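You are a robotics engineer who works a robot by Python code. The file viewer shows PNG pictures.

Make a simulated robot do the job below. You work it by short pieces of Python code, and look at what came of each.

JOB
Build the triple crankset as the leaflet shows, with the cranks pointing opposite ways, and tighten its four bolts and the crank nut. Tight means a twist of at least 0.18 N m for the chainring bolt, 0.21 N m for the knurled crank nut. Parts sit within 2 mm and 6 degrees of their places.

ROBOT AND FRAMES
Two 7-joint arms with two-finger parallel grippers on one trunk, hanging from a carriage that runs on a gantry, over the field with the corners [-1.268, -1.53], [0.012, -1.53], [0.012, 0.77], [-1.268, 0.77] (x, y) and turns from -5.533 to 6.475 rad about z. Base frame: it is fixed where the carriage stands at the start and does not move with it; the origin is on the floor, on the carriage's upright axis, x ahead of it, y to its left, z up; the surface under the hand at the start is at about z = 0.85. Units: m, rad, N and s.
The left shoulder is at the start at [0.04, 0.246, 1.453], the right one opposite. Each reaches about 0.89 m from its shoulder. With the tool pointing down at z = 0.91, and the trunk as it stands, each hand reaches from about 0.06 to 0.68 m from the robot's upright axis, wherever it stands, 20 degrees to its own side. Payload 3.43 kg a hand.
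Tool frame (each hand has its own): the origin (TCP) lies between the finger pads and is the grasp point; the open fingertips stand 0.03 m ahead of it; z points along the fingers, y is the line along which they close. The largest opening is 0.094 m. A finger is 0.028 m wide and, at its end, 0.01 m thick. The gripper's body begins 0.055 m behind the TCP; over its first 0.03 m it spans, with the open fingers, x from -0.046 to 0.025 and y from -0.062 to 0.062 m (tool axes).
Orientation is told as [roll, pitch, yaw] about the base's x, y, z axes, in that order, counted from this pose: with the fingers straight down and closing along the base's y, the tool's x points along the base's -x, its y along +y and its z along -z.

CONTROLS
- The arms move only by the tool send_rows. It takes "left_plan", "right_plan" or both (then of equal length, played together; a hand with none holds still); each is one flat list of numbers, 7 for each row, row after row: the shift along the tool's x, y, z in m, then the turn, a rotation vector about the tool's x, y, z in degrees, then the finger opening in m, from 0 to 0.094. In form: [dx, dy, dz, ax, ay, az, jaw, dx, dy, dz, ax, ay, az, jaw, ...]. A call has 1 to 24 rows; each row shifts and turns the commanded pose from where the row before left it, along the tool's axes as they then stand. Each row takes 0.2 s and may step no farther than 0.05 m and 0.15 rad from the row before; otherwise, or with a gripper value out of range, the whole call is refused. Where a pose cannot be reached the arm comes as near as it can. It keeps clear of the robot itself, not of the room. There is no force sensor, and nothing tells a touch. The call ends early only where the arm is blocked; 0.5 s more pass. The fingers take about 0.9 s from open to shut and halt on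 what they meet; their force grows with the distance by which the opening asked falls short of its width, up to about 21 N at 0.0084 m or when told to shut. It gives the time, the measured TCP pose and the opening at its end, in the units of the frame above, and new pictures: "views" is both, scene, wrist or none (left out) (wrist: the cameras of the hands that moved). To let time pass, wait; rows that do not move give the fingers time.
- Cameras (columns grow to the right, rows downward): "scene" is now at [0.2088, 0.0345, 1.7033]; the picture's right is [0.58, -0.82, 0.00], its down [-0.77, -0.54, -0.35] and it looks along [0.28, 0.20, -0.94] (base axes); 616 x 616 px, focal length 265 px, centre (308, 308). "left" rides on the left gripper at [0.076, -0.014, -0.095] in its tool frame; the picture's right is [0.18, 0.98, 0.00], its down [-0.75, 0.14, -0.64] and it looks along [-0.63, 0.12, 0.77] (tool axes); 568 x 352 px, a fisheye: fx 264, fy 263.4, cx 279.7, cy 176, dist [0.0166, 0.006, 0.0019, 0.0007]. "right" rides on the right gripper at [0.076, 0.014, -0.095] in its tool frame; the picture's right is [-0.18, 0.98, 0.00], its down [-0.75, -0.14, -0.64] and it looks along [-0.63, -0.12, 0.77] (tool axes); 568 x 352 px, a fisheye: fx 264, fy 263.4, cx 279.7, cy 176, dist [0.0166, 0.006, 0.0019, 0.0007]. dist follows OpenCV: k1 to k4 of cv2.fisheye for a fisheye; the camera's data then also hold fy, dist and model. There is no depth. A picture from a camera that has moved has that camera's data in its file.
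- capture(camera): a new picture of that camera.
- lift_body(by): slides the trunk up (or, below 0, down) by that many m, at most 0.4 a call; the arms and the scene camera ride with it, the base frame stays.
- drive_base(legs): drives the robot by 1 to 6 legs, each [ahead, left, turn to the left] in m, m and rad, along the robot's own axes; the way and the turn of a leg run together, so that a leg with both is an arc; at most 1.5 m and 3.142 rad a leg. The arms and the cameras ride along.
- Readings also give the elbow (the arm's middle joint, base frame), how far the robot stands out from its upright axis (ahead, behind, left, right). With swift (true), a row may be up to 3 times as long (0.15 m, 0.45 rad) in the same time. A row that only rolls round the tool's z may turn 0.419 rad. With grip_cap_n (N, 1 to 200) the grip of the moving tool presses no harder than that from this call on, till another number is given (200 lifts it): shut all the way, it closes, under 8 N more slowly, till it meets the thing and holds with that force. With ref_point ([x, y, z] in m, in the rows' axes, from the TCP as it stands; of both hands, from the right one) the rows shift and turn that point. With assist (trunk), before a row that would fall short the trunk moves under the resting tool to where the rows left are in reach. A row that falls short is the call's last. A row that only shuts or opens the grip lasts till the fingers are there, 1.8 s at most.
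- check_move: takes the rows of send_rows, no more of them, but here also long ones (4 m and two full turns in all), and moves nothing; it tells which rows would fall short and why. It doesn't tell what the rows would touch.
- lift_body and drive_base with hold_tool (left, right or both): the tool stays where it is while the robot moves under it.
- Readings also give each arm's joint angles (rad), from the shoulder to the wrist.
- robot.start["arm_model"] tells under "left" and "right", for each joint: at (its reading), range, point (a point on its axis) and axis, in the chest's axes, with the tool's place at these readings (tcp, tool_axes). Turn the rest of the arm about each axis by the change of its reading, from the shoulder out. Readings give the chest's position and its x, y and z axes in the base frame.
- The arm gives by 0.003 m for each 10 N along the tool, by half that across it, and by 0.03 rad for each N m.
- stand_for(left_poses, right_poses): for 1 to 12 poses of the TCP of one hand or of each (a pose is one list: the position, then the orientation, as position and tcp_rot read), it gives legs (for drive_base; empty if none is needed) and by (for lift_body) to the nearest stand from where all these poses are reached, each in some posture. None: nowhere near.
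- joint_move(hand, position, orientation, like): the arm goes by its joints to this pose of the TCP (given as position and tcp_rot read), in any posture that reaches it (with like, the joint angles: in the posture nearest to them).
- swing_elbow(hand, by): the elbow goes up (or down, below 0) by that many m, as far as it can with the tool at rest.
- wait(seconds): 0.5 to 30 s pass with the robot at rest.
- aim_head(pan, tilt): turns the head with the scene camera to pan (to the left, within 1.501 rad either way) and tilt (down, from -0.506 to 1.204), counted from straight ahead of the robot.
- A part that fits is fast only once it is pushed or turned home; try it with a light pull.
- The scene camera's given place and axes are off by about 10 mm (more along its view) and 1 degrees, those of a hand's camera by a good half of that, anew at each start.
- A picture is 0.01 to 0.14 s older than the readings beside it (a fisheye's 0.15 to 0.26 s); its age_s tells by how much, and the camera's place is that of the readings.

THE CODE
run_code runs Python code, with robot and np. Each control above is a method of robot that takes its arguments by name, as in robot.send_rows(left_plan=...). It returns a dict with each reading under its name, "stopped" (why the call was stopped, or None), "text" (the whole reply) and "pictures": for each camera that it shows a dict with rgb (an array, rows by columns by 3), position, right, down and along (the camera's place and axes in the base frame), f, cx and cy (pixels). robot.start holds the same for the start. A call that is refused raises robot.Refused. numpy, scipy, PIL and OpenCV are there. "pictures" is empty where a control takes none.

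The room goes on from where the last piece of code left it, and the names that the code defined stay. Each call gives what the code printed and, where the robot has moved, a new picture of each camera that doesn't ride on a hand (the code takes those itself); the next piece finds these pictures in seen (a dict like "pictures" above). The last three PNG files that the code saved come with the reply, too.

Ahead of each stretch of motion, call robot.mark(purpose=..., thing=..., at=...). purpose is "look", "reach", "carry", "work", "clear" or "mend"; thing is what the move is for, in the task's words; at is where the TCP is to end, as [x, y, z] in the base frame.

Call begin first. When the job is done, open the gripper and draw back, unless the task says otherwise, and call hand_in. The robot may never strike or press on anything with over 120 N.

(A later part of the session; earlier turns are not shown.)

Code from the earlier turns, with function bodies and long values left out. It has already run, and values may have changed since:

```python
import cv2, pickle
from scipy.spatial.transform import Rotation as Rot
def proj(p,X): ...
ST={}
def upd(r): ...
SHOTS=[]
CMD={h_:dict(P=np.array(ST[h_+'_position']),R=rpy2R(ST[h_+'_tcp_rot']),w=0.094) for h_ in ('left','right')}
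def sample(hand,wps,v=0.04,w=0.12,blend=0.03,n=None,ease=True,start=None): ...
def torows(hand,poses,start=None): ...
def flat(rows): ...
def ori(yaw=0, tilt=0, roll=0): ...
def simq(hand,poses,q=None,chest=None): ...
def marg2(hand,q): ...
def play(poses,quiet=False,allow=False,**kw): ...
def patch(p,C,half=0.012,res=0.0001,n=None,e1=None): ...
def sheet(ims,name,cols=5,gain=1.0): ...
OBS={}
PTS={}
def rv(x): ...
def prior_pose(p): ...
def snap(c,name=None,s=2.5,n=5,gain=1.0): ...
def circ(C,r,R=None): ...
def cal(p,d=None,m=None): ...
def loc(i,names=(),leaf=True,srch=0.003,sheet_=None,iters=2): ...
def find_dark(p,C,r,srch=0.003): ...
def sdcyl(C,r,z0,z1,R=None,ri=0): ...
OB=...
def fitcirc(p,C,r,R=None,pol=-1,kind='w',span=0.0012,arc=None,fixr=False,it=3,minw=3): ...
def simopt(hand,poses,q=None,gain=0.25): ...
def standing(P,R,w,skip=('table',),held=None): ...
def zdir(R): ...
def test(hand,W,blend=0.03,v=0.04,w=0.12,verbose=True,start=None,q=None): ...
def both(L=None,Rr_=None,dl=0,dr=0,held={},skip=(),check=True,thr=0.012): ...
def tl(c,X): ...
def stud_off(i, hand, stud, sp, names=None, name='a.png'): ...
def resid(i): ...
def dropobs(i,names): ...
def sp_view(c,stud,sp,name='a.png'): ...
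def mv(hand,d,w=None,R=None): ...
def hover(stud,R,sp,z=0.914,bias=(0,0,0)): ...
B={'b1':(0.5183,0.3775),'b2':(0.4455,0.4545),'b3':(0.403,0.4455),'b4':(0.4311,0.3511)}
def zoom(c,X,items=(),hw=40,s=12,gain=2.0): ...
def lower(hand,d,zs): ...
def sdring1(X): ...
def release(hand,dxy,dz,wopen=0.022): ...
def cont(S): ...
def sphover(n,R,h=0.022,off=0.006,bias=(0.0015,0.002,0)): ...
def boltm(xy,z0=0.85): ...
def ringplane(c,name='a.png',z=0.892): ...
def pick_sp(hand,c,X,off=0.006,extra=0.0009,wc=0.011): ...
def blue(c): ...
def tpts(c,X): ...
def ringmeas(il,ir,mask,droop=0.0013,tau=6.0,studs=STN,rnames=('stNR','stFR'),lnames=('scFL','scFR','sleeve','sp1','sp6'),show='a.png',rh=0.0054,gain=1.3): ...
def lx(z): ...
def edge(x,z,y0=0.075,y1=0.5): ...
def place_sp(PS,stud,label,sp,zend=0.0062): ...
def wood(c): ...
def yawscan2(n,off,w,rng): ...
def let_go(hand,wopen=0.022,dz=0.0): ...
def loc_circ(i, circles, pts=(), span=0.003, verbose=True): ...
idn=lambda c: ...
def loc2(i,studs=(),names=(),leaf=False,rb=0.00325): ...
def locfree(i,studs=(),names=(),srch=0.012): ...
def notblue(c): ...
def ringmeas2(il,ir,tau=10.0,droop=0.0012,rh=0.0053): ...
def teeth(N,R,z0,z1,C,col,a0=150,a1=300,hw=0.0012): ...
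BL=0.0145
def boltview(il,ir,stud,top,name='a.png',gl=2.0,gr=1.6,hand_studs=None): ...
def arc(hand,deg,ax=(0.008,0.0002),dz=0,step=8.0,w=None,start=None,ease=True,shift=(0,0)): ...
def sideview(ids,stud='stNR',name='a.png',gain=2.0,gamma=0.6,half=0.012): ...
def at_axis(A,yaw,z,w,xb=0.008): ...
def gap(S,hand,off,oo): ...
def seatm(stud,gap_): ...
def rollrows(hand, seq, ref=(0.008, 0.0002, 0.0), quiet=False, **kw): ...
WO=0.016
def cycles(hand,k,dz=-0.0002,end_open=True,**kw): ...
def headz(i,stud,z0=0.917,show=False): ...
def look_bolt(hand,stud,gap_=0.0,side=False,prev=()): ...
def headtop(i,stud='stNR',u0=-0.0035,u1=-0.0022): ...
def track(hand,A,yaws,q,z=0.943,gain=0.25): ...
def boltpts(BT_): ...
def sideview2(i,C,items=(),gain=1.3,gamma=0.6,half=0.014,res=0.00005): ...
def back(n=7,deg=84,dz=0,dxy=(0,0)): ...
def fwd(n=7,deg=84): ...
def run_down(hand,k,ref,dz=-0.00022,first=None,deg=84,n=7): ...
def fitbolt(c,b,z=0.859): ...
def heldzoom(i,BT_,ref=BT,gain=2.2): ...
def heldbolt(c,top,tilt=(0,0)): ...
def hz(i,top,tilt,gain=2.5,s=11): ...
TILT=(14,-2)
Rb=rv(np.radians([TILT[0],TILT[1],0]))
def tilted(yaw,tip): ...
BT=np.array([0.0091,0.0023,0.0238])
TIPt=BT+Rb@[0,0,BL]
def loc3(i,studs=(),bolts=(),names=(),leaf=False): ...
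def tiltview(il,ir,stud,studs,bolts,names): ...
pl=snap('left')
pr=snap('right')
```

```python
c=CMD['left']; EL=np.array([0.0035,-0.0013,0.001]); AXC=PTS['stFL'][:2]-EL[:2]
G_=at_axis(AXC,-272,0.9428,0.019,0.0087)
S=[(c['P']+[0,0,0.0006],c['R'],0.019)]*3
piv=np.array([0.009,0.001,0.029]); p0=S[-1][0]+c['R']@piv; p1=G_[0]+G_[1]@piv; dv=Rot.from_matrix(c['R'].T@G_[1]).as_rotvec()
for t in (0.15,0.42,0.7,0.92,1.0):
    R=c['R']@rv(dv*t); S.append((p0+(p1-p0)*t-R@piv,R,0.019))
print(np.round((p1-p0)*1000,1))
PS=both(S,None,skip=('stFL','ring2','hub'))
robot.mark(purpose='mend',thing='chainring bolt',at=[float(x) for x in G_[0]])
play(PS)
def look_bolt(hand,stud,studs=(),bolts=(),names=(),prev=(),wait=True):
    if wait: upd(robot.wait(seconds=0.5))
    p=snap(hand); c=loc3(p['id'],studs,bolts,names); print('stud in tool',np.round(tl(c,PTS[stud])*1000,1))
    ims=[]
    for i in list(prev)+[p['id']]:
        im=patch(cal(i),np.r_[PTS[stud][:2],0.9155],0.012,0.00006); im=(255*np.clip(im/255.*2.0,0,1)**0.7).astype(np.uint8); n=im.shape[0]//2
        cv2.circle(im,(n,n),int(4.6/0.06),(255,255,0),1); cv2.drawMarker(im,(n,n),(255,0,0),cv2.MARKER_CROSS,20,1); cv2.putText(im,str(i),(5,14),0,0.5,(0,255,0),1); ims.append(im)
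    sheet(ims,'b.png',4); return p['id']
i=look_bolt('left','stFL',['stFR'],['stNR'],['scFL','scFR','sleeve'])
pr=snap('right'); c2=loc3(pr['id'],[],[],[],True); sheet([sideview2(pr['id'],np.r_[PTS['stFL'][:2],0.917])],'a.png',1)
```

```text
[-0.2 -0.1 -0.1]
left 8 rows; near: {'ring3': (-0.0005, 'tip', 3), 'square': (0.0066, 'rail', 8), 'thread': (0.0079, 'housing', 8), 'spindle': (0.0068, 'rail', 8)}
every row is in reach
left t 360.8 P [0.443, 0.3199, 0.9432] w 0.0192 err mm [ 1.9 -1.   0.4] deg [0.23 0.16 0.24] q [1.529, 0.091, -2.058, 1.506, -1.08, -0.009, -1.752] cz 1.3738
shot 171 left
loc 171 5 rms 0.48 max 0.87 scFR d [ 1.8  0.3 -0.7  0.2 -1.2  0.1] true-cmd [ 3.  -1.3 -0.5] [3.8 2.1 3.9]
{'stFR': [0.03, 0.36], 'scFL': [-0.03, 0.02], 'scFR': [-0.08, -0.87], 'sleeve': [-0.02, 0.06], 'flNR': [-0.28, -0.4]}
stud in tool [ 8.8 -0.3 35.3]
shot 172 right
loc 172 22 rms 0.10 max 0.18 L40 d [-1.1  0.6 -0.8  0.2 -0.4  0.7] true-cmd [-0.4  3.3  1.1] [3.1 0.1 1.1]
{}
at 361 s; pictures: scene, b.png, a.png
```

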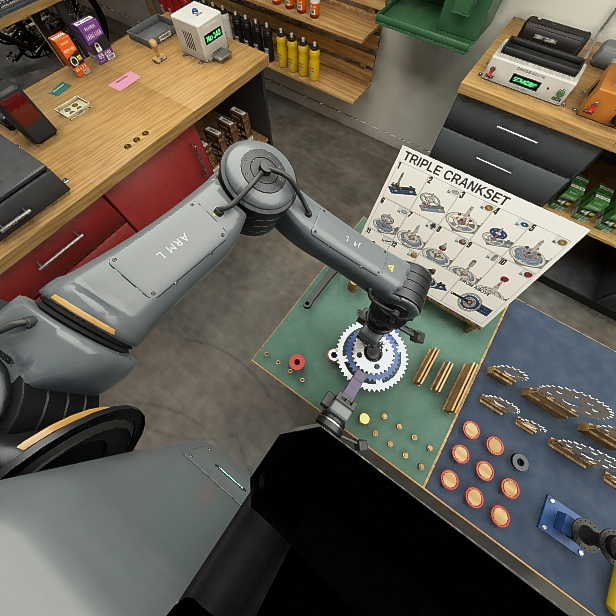

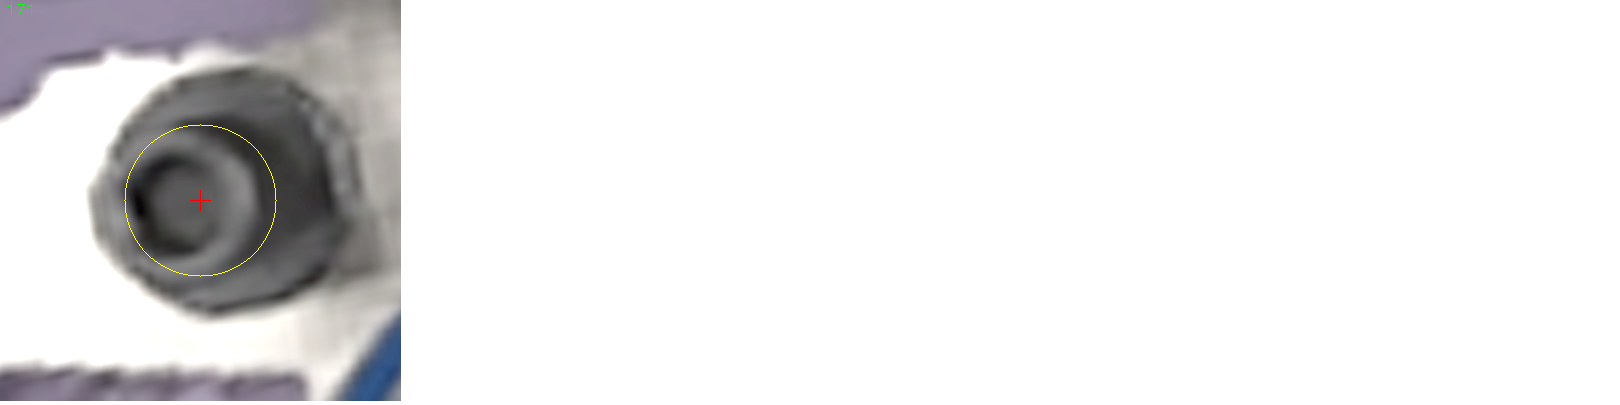

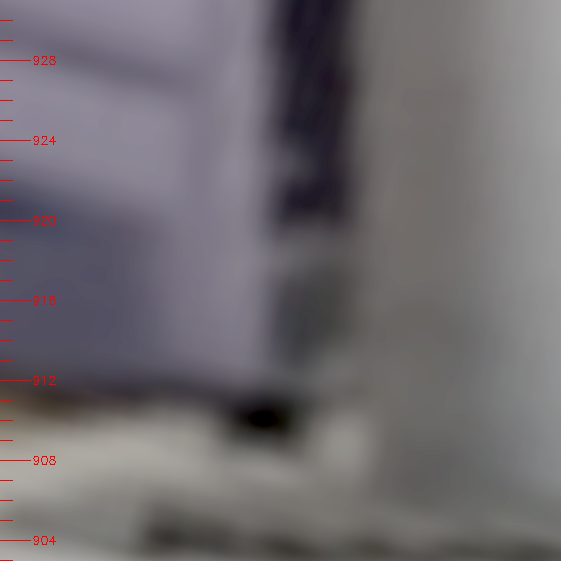

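```python
for d_ in (66,72,78,84):
    S=arc('left',-d_,ax=(0.0087,0.0002),ease=False)
    t=robot.check_move(left_plan=flat(torows('left',S)))['text']; print(d_,t, np.round(simq('left',S)[-1],2))
print(ST["left joints allow a turn about the tool's z of"])
```

```text
66 every row is in reach [ 1.67 -0.   -2.26  1.53 -0.88  0.12 -2.79]
72 every row is in reach [ 1.68 -0.01 -2.28  1.53 -0.86  0.14 -2.88]
78 every row is in reach [ 1.69 -0.03 -2.3   1.53 -0.84  0.15 -2.97]
84 every row is in reach [ 1.7  -0.04 -2.32  1.53 -0.82  0.16 -3.06]
[1.571, -4.887]
at 361 s; pictures: scene
```

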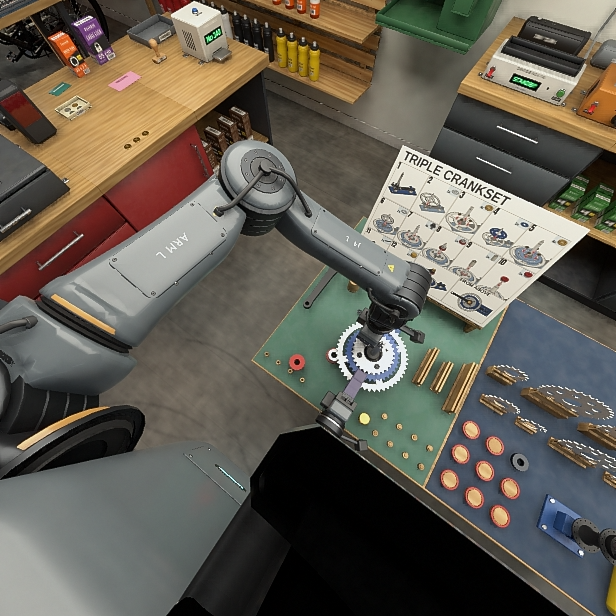

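```python
REF=(0.0087,0.0002,0.0)
def back(n=7,deg=84,dz=0): return [(0,WO)]+[(-deg/n,WO,(0,0,dz if k==n//2 else 0)) for k in range(n)]
def run_down(hand,k,ref,dz=-0.0002,first=None,deg=84,n=7):
    for j in range(k):
        if j==0 and first is not None: seq=[(0,CMD[hand]['w'],first)]+fwd(n,deg)
        else: seq=back(n,deg,dz)+fwd(n,deg)
        rollrows(hand,seq,ref)
robot.mark(purpose='work',thing='chainring bolt',at=[0.452,0.313,0.942])
run_down('left',3,REF,first=(0.0003,0.0,0.0014),deg=72,n=6)
i=look_bolt('left','stFL',['stFR'],['stNR','stNL'],[],prev=[171])
```

```text
left t 363.6 P [0.4521, 0.3134, 0.9441] w 0.0089 err mm [ 2.8 -1.  -0.1] deg [-0.06  0.22 -0.01] q [1.676, -0.023, -2.283, 1.508, -0.862, 0.15, -2.889] cz 1.3737
left t 367.9 P [0.452, 0.3132, 0.9441] w 0.0091 err mm [ 2.7 -1.2  0.1] deg [0.28 0.08 0.21] q [1.688, -0.037, -2.3, 1.51, -0.848, 0.159, -2.875] cz 1.3738
left t 372.4 P [0.452, 0.3133, 0.9436] w 0.0092 err mm [ 2.7 -1.1 -0.2] deg [0.28 0.08 0.27] q [1.679, -0.03, -2.29, 1.506, -0.859, 0.154, -2.882] cz 1.3737
shot 173 left
loc 173 3 rms 0.27 max 0.40 stFR d [ 0.8 -0.6 -0.7  0.1 -0.1  0.7] true-cmd [ 3.3 -1.5 -0.9] [6.5 3.4 2.2]
{'stFR': [0.39, -0.06], 'flNR': [-0.18, -0.07], 'flNL': [-0.1, 0.1]}
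stud in tool [ 8.6  0.2 35.9]
at 373 s; pictures: scene, b.png
```

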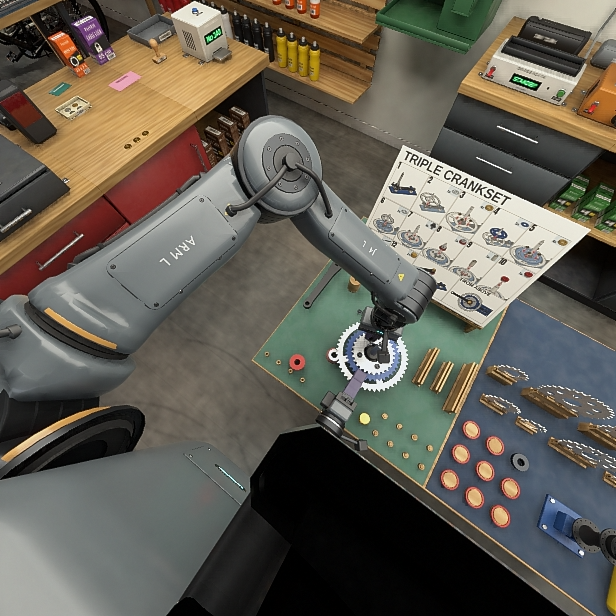

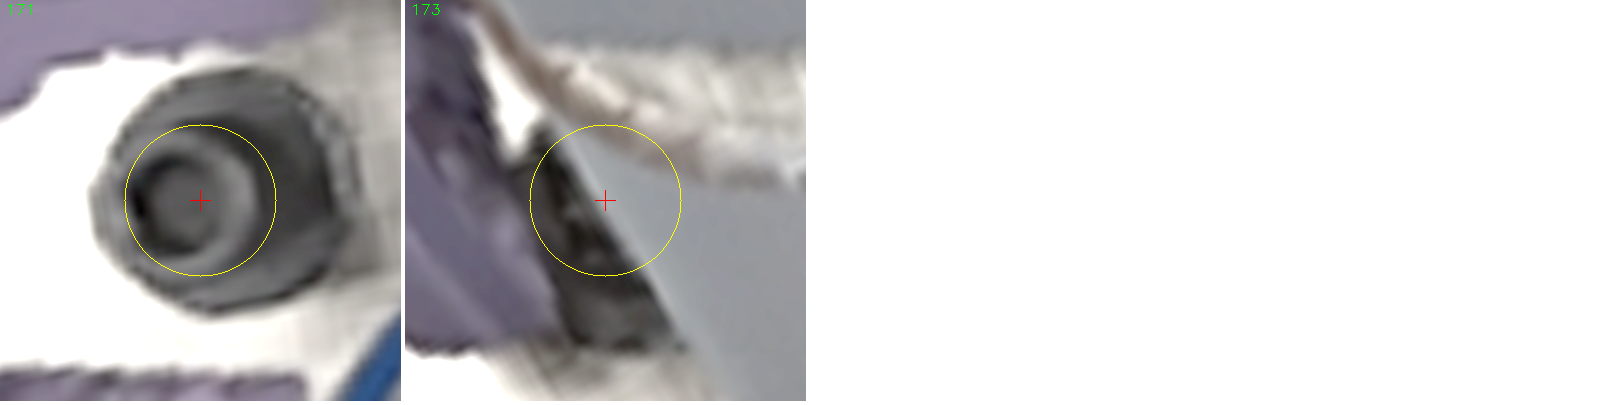

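```python
run_down('left',6,REF,deg=72,n=6)
rollrows('left',back(6,72,-0.0002),REF)
i=look_bolt('left','stFL',['stFR'],['stNR'],['scFL','scFR','sleeve'],prev=[171])
pr=snap('right'); c2=loc3(pr['id'],[],[],[],True); sheet([sideview2(k,np.r_[PTS['stFL'][:2],0.917]) for k in (172,pr['id'])],'a.png',2)
```

```text
left t 377.6 P [0.4525, 0.3134, 0.9428] w 0.0091 err mm [ 3.2 -1.  -0.8] deg [ 0.31 -0.03  0.16] q [1.672, -0.026, -2.279, 1.501, -0.871, 0.143, -2.89] cz 1.3737
left t 382.1 P [0.4512, 0.3145, 0.943] w 0.0087 err mm [ 1.9  0.1 -0.4] deg [ 0.12  0.21 -0.01] q [1.686, -0.035, -2.304, 1.506, -0.843, 0.162, -2.878] cz 1.3737
left t 386.6 P [0.4528, 0.3144, 0.9425] w 0.0086 err mm [ 3.5  0.  -0.7] deg [ 0.57  0.1  -0.01] q [1.677, -0.035, -2.293, 1.499, -0.859, 0.157, -2.885] cz 1.3738
left t 390.9 P [0.4527, 0.3143, 0.9422] w 0.0087 err mm [ 3.4 -0.1 -0.8] deg [ 0.32  0.33 -0.3 ] q [1.67, -0.028, -2.283, 1.496, -0.867, 0.154, -2.899] cz 1.3738
left t 395.4 P [0.4525, 0.3136, 0.9452] w 0.0087 err mm [ 3.2 -0.8  2.4] deg [0.42 0.42 0.04] q [1.667, -0.023, -2.269, 1.494, -0.883, 0.152, -2.904] cz 1.3738
left t 399.8 P [0.4516, 0.3143, 0.9439] w 0.009 err mm [ 2.3 -0.1  1.3] deg [ 0.16 -0.13  0.16] q [1.667, -0.023, -2.279, 1.503, -0.869, 0.134, -2.89] cz 1.3755
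left t 402.3 P [0.4447, 0.3201, 0.9426] w 0.0161 err mm [ 3.3 -0.8  0.2] deg [ 0.17 -0.06  0.29] q [1.513, 0.096, -2.042, 1.497, -1.094, -0.023, -1.766] cz 1.3756
shot 174 left
loc 174 5 rms 0.59 max 1.25 scFR d [ 0.5  0.3 -0.5  0.2 -0.6 -1.2] true-cmd [ 3.2 -0.7 -0.4] [ 2.8 -0.3  3.6]
{'stFR': [0.1, 0.32], 'scFL': [0.03, 0.02], 'scFR': [0.11, -1.25], 'sleeve': [-0.08, 0.02], 'flNR': [-0.13, -0.14]}
stud in tool [ 9.4  0.2 35. ]
shot 175 right
loc 175 22 rms 0.11 max 0.20 L40 d [-1.2  0.9 -0.8  0.4 -0.7  1.1] true-cmd [-0.2  3.3  1.1] [ 3.2 -0.2  1.5]
{}
at 403 s; pictures: scene, b.png, a.png
```

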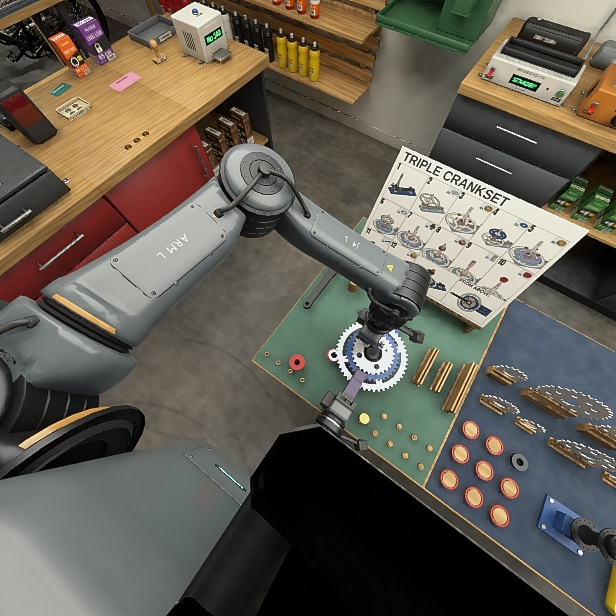

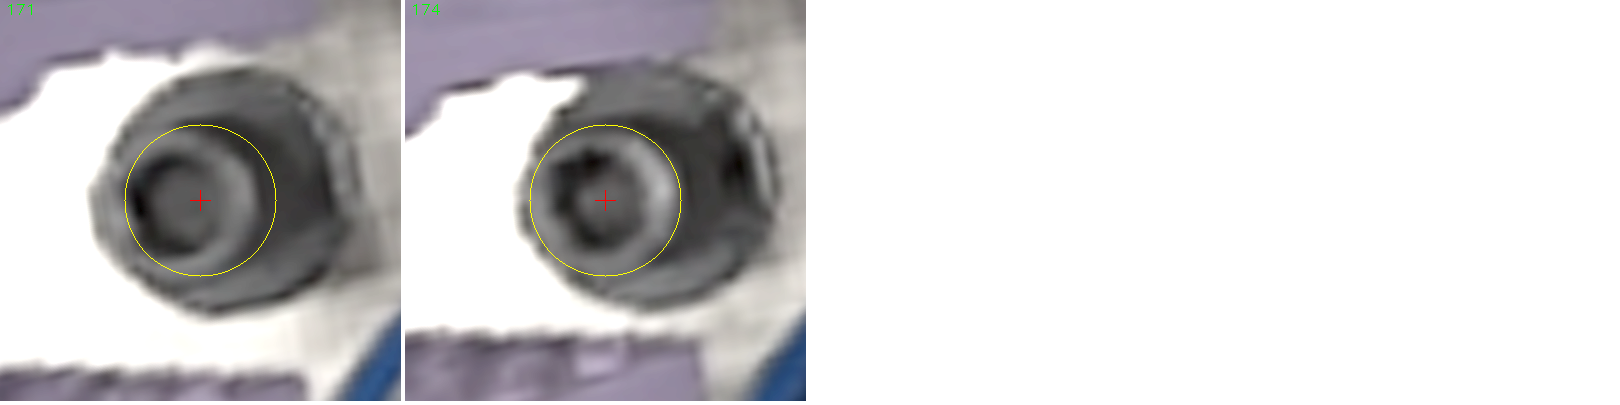

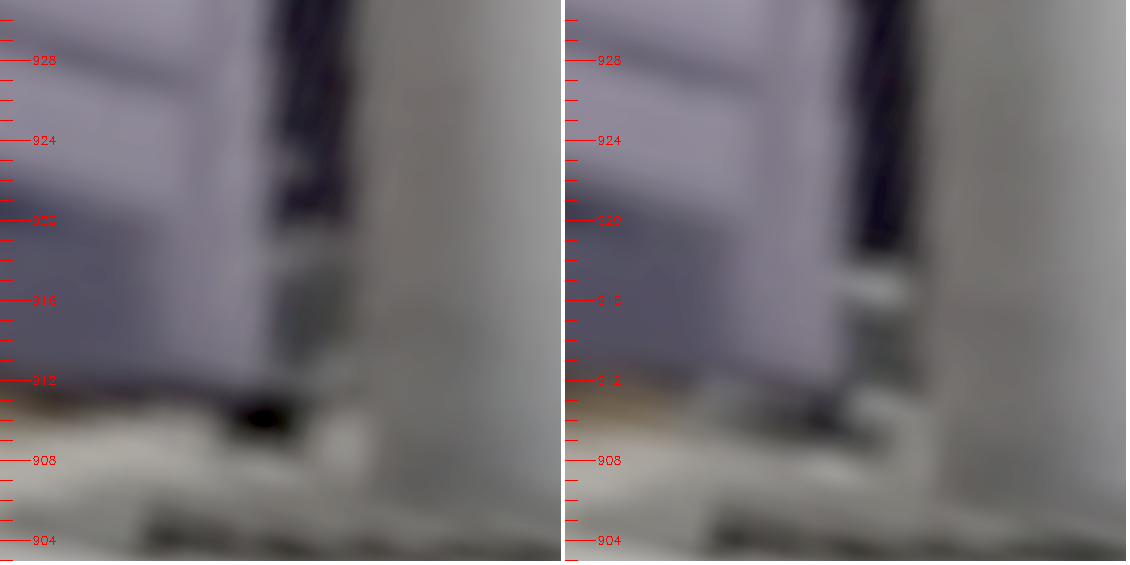

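```python
rollrows('left',fwd(6,72),REF)
run_down('left',5,REF,deg=72,n=6)
upd(robot.wait(seconds=0.5))
pl=snap('left','l.png',gain=1.4); c=loc3(pl['id'],['stFR'],['stNR','stNL'],[])
pr=snap('right'); c2=loc3(pr['id'],[],[],[],True); sheet([sideview2(k,np.r_[PTS['stFL'][:2],0.917]) for k in (175,pr['id'])],'a.png',2)
```

```text
left t 405.2 P [0.4529, 0.3144, 0.9429] w 0.0089 err mm [3.6 0.  0.5] deg [0.24 0.19 0.04] q [1.658, -0.021, -2.269, 1.492, -0.881, 0.138, -2.906] cz 1.3755
left t 409.4 P [0.4521, 0.3137, 0.9418] w 0.0085 err mm [ 2.8 -0.7 -0.4] deg [0.24 0.19 0.1 ] q [1.674, -0.03, -2.288, 1.503, -0.862, 0.15, -2.889] cz 1.3728
left t 414.0 P [0.4538, 0.3143, 0.9422] w 0.0086 err mm [ 4.5 -0.1  0.2] deg [ 0.5   0.14 -0.13] q [1.667, -0.026, -2.278, 1.497, -0.876, 0.145, -2.899] cz 1.3728
left t 418.8 P [0.4509, 0.313, 0.9419] w 0.0089 err mm [ 1.6 -1.4  0.1] deg [0.17 0.23 0.1 ] q [1.66, -0.019, -2.264, 1.499, -0.887, 0.138, -2.902] cz 1.3728
left t 423.3 P [0.452, 0.3134, 0.9412] w 0.009 err mm [ 2.7 -1.  -0.4] deg [ 0.23  0.24 -0.07] q [1.669, -0.026, -2.281, 1.499, -0.867, 0.148, -2.897] cz 1.373
left t 427.6 P [0.4518, 0.3134, 0.9432] w 0.0086 err mm [ 2.5 -1.   1.8] deg [0.43 0.36 0.1 ] q [1.663, -0.021, -2.269, 1.496, -0.883, 0.147, -2.901] cz 1.3728
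shot 176 left
loc 176 3 rms 0.19 max 0.25 stFR d [ 1.  -0.8 -0.8  0.1 -0.1  0.6] true-cmd [ 3.4 -1.5  0.6] [5.4 7.  2.2]
{'stFR': [0.23, -0.07], 'flNR': [-0.14, -0.04], 'flNL': [-0.11, 0.1]}
shot 177 right
loc 177 20 rms 0.11 max 0.18 L40 d [-1.1  0.9 -0.7  0.2 -0.6  0.9] true-cmd [-0.2  3.7  1.1] [ 3.3 -0.   1.3]
{}
at 428 s; pictures: scene, l.png, a.png
```

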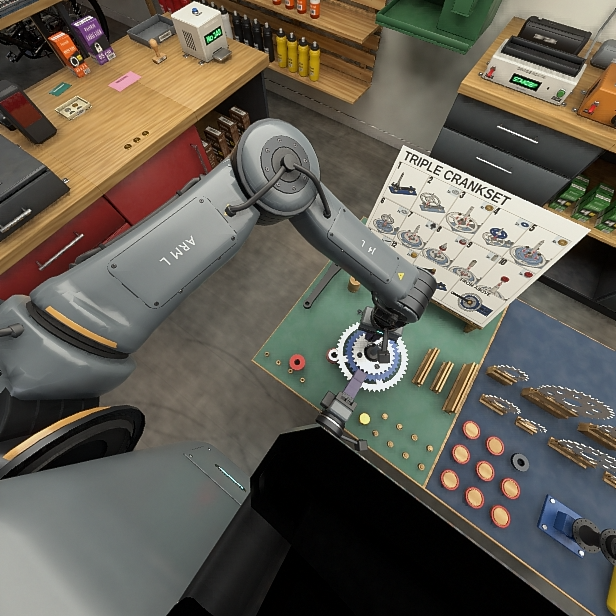

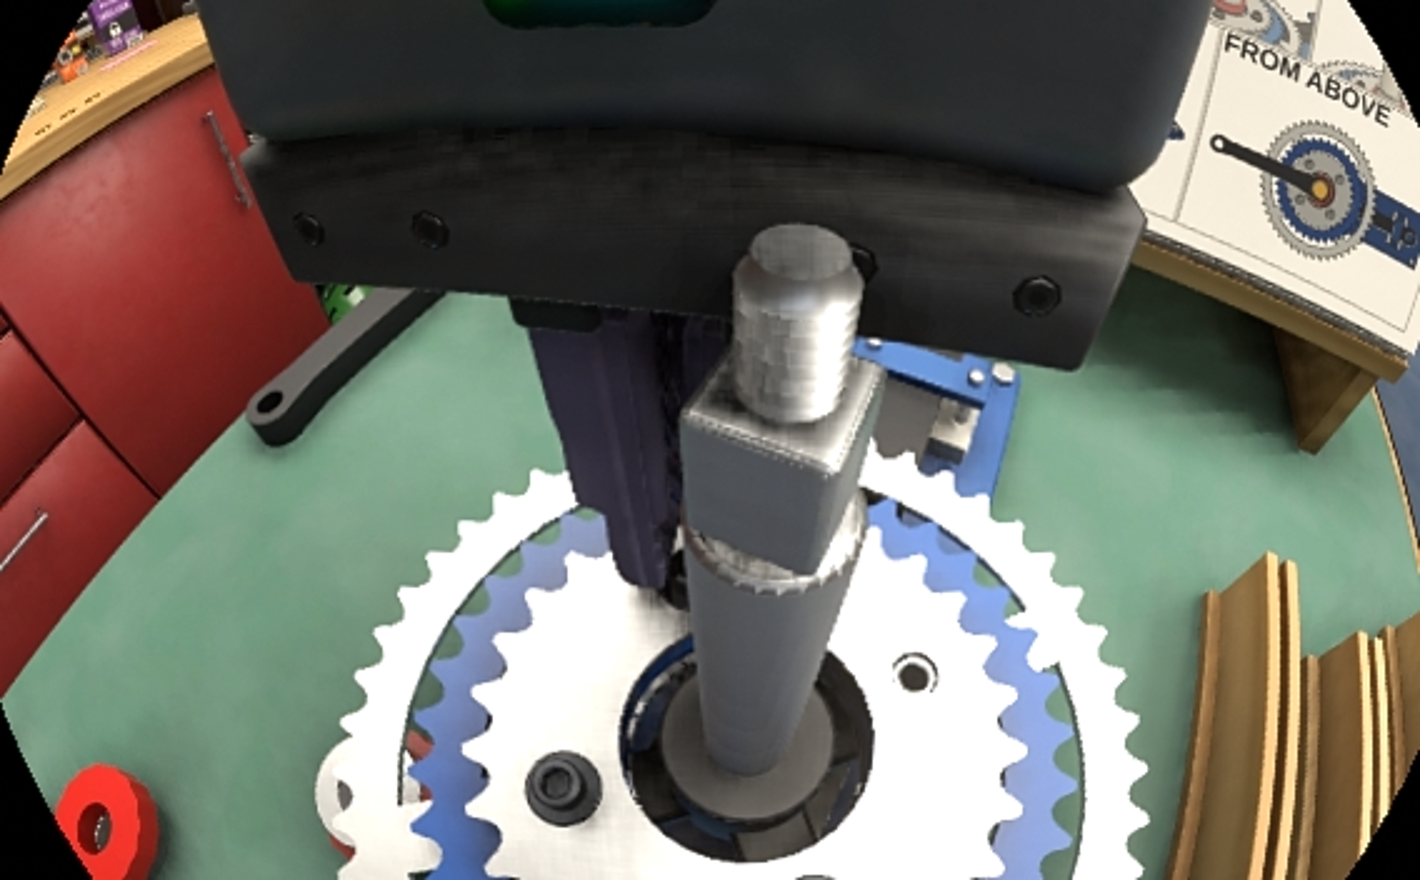

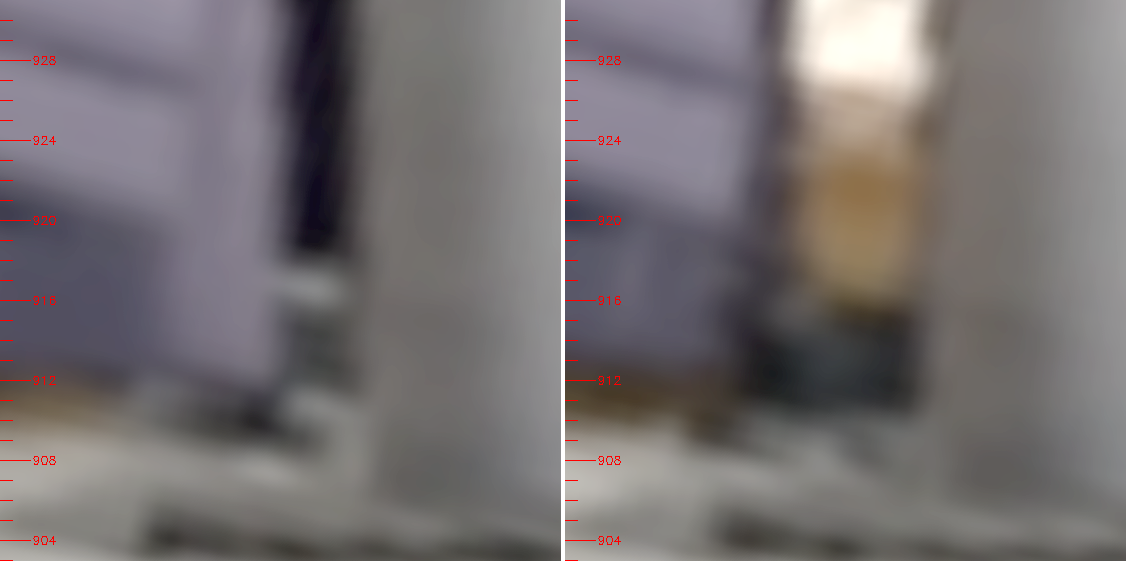

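```python
DONEB=['stNR','stNL','stFL']
b=np.array(B['b1']); print(np.round((fitbolt(cal(171),b)-b)*1000,1),np.round((fitbolt(cal(174),b)-b)*1000,1))
c=CMD['left']; EL=np.array([0.0030,-0.0016,0.002])
H=at_axis(b-EL[:2],-230,0.9015,0.016,0.0085)
S=[(c['P'],c['R'],0.016),(c['P']+[0,0,0.009],c['R'],0.016)]
W=[(c['P']+[0.008,0.006,0.022],ori(-336),0.016),((0.485,0.350,0.972),ori(-290),0.016),(H[0]+[-0.004,-0.004,0.05],ori(-245),0.016),(H[0]+[0,0,0.02],H[1],0.016),H]
S+=sample('left',W,v=0.03,w=0.14,start=cont(S))
PS=both(S,None,skip=('ring3','stFL','ring2'))
Q=simopt('left',S); print(np.round(Q[-1],2),min(marg2('left',q).min() for q in Q))
print(standing(H[0]+EL-[0,0,0.013],H[1],0.016,skip=('table','b1')))
```

```text
flange [0.64 0.78] rms 0.19
flange [0.39 0.59] rms 0.19
[0.6 0.8] [0.4 0.6]
left 18 rows; near: {'spindle': (0.0069, 'rail', 1), 'hub': (0.0076, 'tip', 1), 'thread': (0.0091, 'housing', 1), 'square': (0.0069, 'rail', 2), 'b1': (0.0065, 'tip', 18)}
every row is in reach
[ 1.41  0.2  -2.01  1.26 -1.08 -0.02 -1.35] 0.23311418278180657
(np.float64(0.011337056232781306), 'key', np.str_('rail'))
at 428 s; pictures: scene
```

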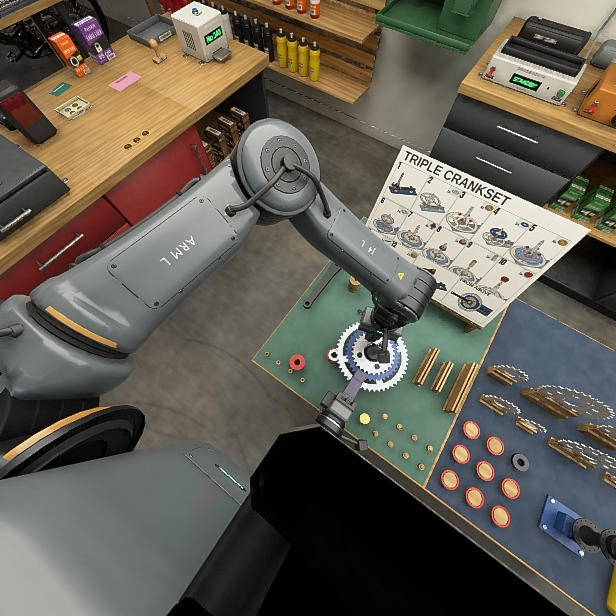

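```python
OB['bFL']=sdcyl(PTS['stFL'],0.0047,0.908,0.916)
robot.mark(purpose='reach',thing='chainring bolt',at=[float(x) for x in H[0]])
play(PS)
upd(robot.wait(seconds=0.5))
pl=snap('left','l.png',gain=1.3)
c=loc3(pl['id'],[],['stFL','stNL'],[])
bb=fitbolt(c,b)
sheet([zoom(c,[*b,0.86],boltm(bb),60,11,1.8),zoom(c,[*b,0.86],[],60,11,1.8)],'a.png',2)
print(np.round(tl(c,[*bb,0.865])*1000,1))
```

```text
left t 432.6 P [0.5134, 0.3881, 0.9024] w 0.0157 err mm [3.4 2.4 0.9] deg [ 0.11 -0.13  0.29] q [1.393, 0.192, -1.986, 1.23, -1.091, -0.023, -1.372] cz 1.3729
shot 178 left
loc 178 2 rms 0.11 max 0.13 flNL d [ 0.1  0.1 -0.6  0.2 -0.5  0.2] true-cmd [ 3.2  2.  -0.1] [2.9 0.3 4.4]
{'flNL': [0.0, -0.13], 'flFL': [-0.02, 0.07]}
flange [0.5  0.84] rms 0.12
[10.8  1.9 36.3]
at 433 s; pictures: scene, l.png, a.png
```

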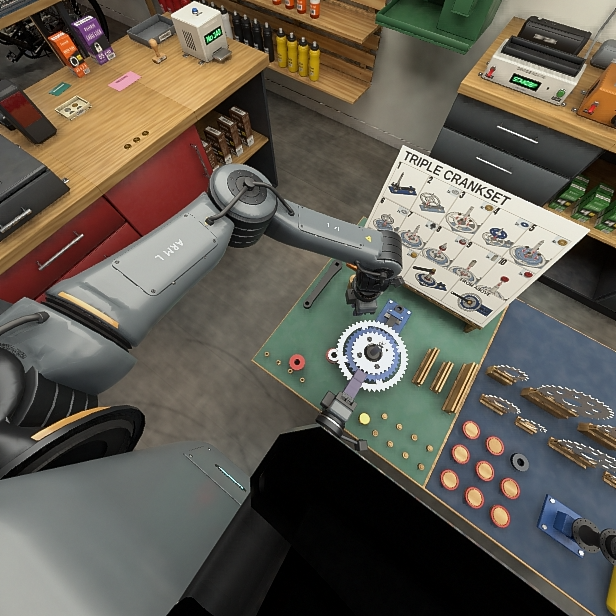

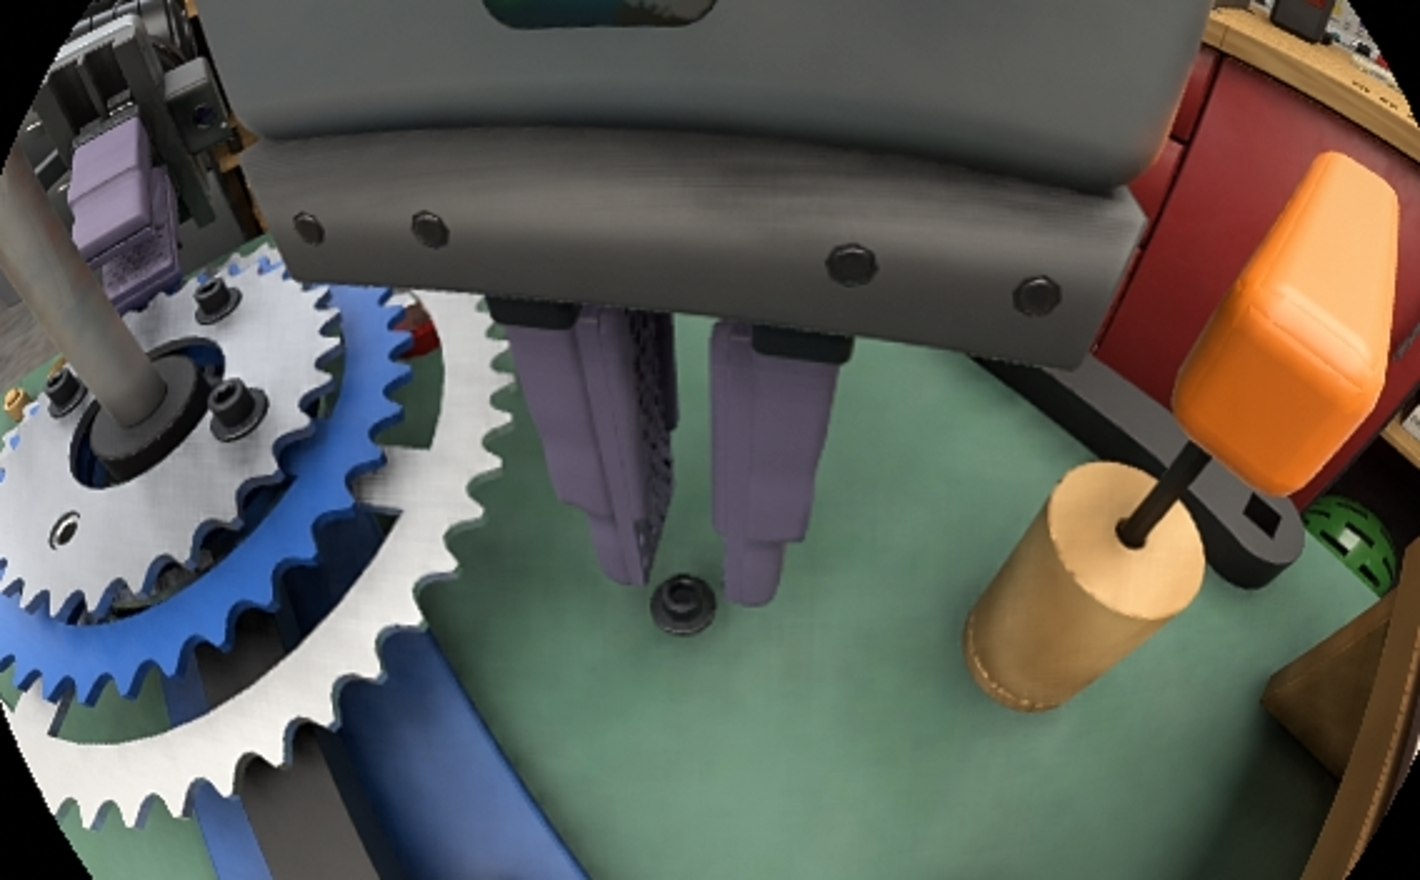

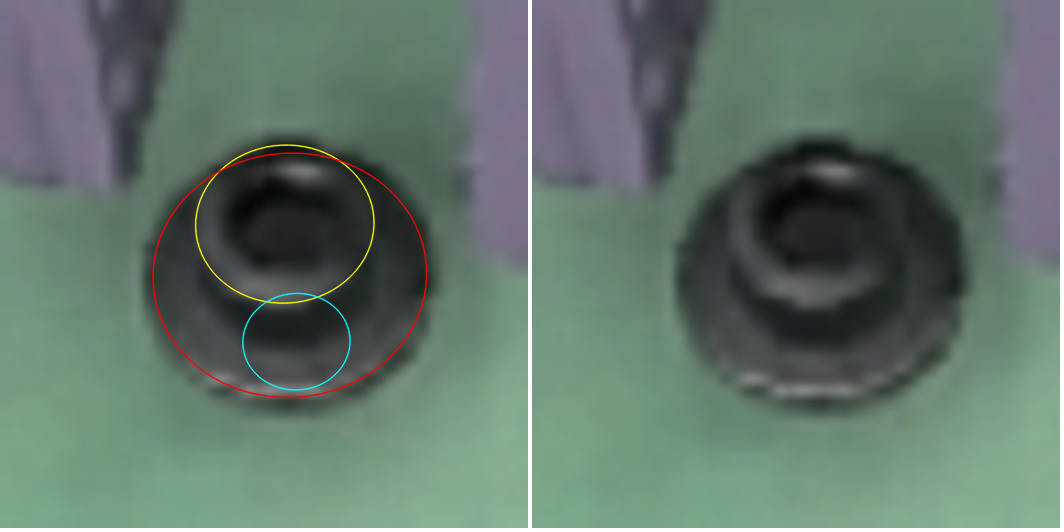

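```python
play({'left':lower('left',(0.0002,-0.0014),(-0.003,-0.006,-0.007))})
def hovb(b):
    upd(robot.wait(seconds=0.5)); pl=snap('left'); c=loc3(pl['id'],[],['stFL','stNL'],[]); bb=fitbolt(c,b)
    sheet([zoom(c,[*b,0.86],boltm(bb),60,11,1.8),zoom(c,[*b,0.86],[],60,11,1.8)],'a.png',2); T=tl(c,[*bb,0.865]); print(np.round(T*1000,1)); return c,bb,T
c,bb,T=hovb(bb)
```

```text
left t 434.1 P [0.5127, 0.384, 0.8946] w 0.0157 err mm [ 2.5 -0.3  0.1] deg [0.13 0.11 0.18] q [1.379, 0.176, -1.991, 1.21, -1.084, -0.024, -1.377] cz 1.3729
shot 179 left
loc 179 2 rms 0.08 max 0.10 flNL d [ 0.   0.5 -0.5  0.2 -0.5 -0.2] true-cmd [ 2.3  0.2 -0.5] [3.1 0.4 3.2]
{'flNL': [-0.06, -0.08], 'flFL': [0.0, 0.05]}
flange [-0.29 -0.02] rms 0.17
[ 8.7 -0.6 29. ]
at 435 s; pictures: scene, a.png
```

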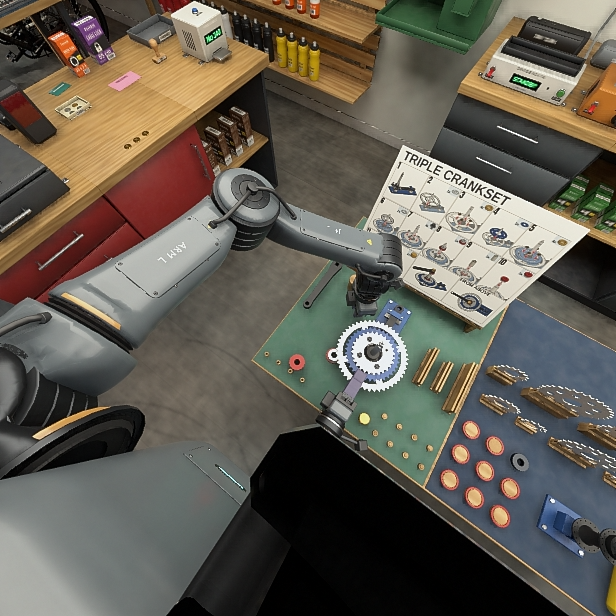

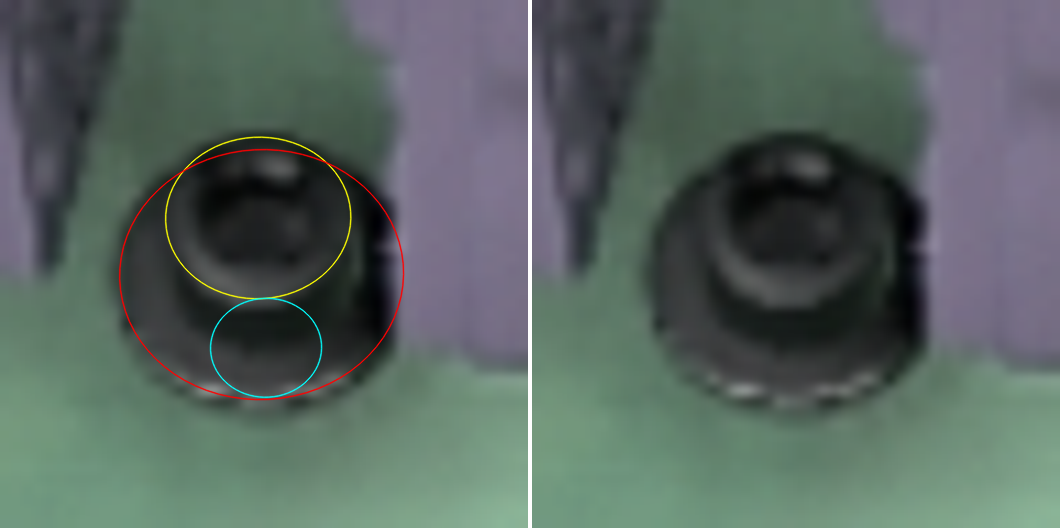

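```python
S=lower('left',(0.0005,0.0004),(-0.002,-0.0033)); S+=[S[-1]]+[(S[-1][0],S[-1][1],0.0)]
play({'left':S})
upd(robot.wait(seconds=0.5))
pl=snap('left'); c=loc3(pl['id'],[],['stFL','stNL'],[])
T=tl(c,[*bb,0.865]); print(np.round(T*1000,1))
sheet([hz(pl['id'],None,0),hz(pl['id'],(T[0]*1000,0.2,T[2]*1000),(0,0))],'a.png',2)
```

```text
left t 436.0 P [0.5135, 0.3842, 0.8919] w 0.0091 err mm [ 2.8 -0.5  0.7] deg [0.13 0.11 0.18] q [1.374, 0.173, -1.993, 1.201, -1.08, -0.024, -1.377] cz 1.3729
shot 180 left
loc 180 2 rms 0.15 max 0.19 flNL d [ 0.  -0.2 -0.5  0.2 -0.5  0.5] true-cmd [ 2.4 -0.9  0.7] [ 3.6 -0.5  3. ]
{'flNL': [0.07, -0.17], 'flFL': [-0.05, 0.09]}
[ 7.8 -0.5 26.8]
at 437 s; pictures: scene, a.png
```

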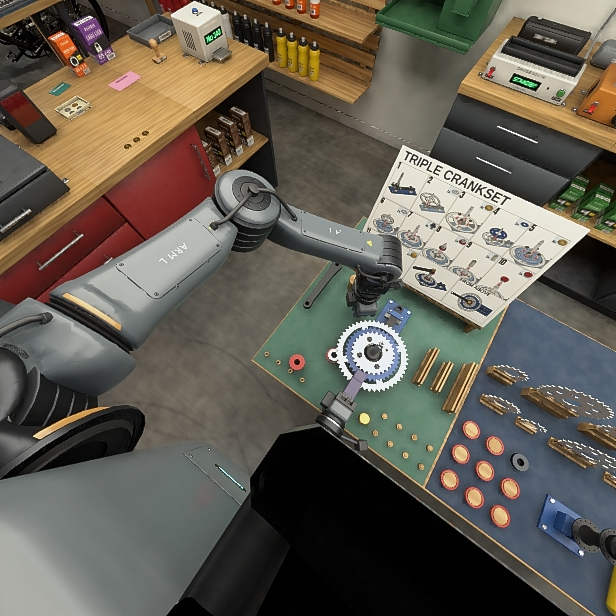

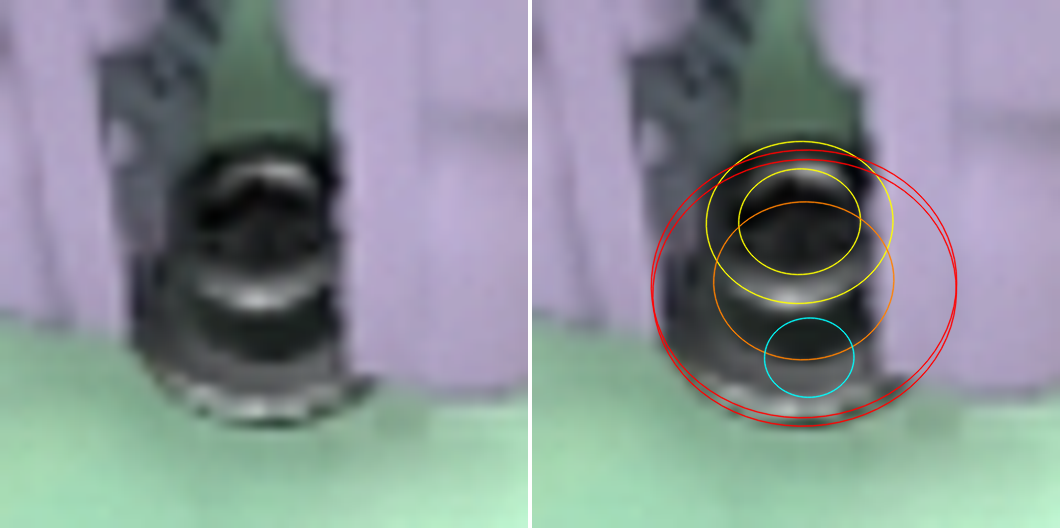

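```python
del OB['b1']
BT=np.array([0.0080,0.0004,0.0268]); TILT=(0,0); Rb=np.eye(3); TIPt=BT+[0,0,BL]
EL=np.array([0.0032,-0.0012,0.0005])
H=tilted(-4,np.r_[PTS['stFR'][:2],0.9125]-EL); c=CMD['left']
W=[(c['P']+[0,0,0.04],ori(-226),0),((0.505,0.350,0.972),ori(-170),0),((0.497,0.300,0.978),ori(-105),0),((0.478,0.265,0.976),ori(-42),0),(H[0]+[0.005,-0.001,0.014],ori(-8),0),H]
S=sample('left',W,v=0.03,w=0.14,blend=0.02)
PS=both(S,None,held={'left':boltpts(BT)},skip=('table','stFR'))
for f in (simq,simopt):
    Q=f('left',S); print(np.round(Q[-1],2),round(min(marg2('left',q).min() for q in Q),2))
```

```text
left 30 rows; near: {'thread': (0.0047, 'rail', 30), 'ring3': (0.004, 'held', 30), 'square': (0.0032, 'rail', 30), 'spindle': (0.0116, 'finger', 30), 'ring2': (0.012, 'held', 30)}
every row is in reach
[ 1.11 -0.01 -1.38  1.2  -1.57 -0.49  2.66] -0.12
[ 1.48 -0.05 -1.96  1.33 -1.18 -0.    2.9 ] 0.12
at 437 s; pictures: scene
```

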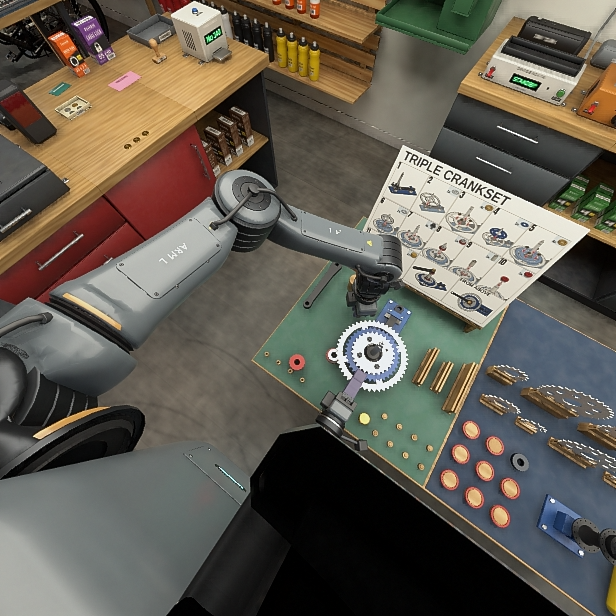

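```python
robot.mark(purpose='carry',thing='chainring bolt',at=[float(x) for x in H[0]])
play(PS)
upd(robot.wait(seconds=0.5))
pl=snap('left','l.png',gain=1.4); pr=snap('right')
c,d=tiltview(pl['id'],pr['id'],'stFR',[],['stNR','stNL','stFL'],[])
```

```text
left t 443.5 P [0.4554, 0.2567, 0.9522] w 0.0091 err mm [ 6.4 -0.8 -1.1] deg [ 0.06 -0.    0.22] q [1.391, -0.042, -1.838, 1.258, -1.272, -0.091, 2.813] cz 1.3754
shot 181 left
shot 182 right
loc 181 2 rms 0.27 max 0.35 flNL d [ 0.9 -0.6  0.  -0.1 -0.2 -0.7] true-cmd [ 6.  -1.6 -1.1] [1.9 2.5 1.7]
{'flNR': [-0.01, -0.16], 'flNL': [-0.1, 0.33]}
stud - tip [-2.67  0.32 -3.91] bolt axis [-0.1  0.1]
loc 182 11 rms 0.11 max 0.16 L17 d [-0.7  0.8 -0.5  0.  -0.5  1.2] true-cmd [0.3 3.3 1.3] [2.9 0.  1.1]
{}
at 444 s; pictures: scene, l.png, a.png
```

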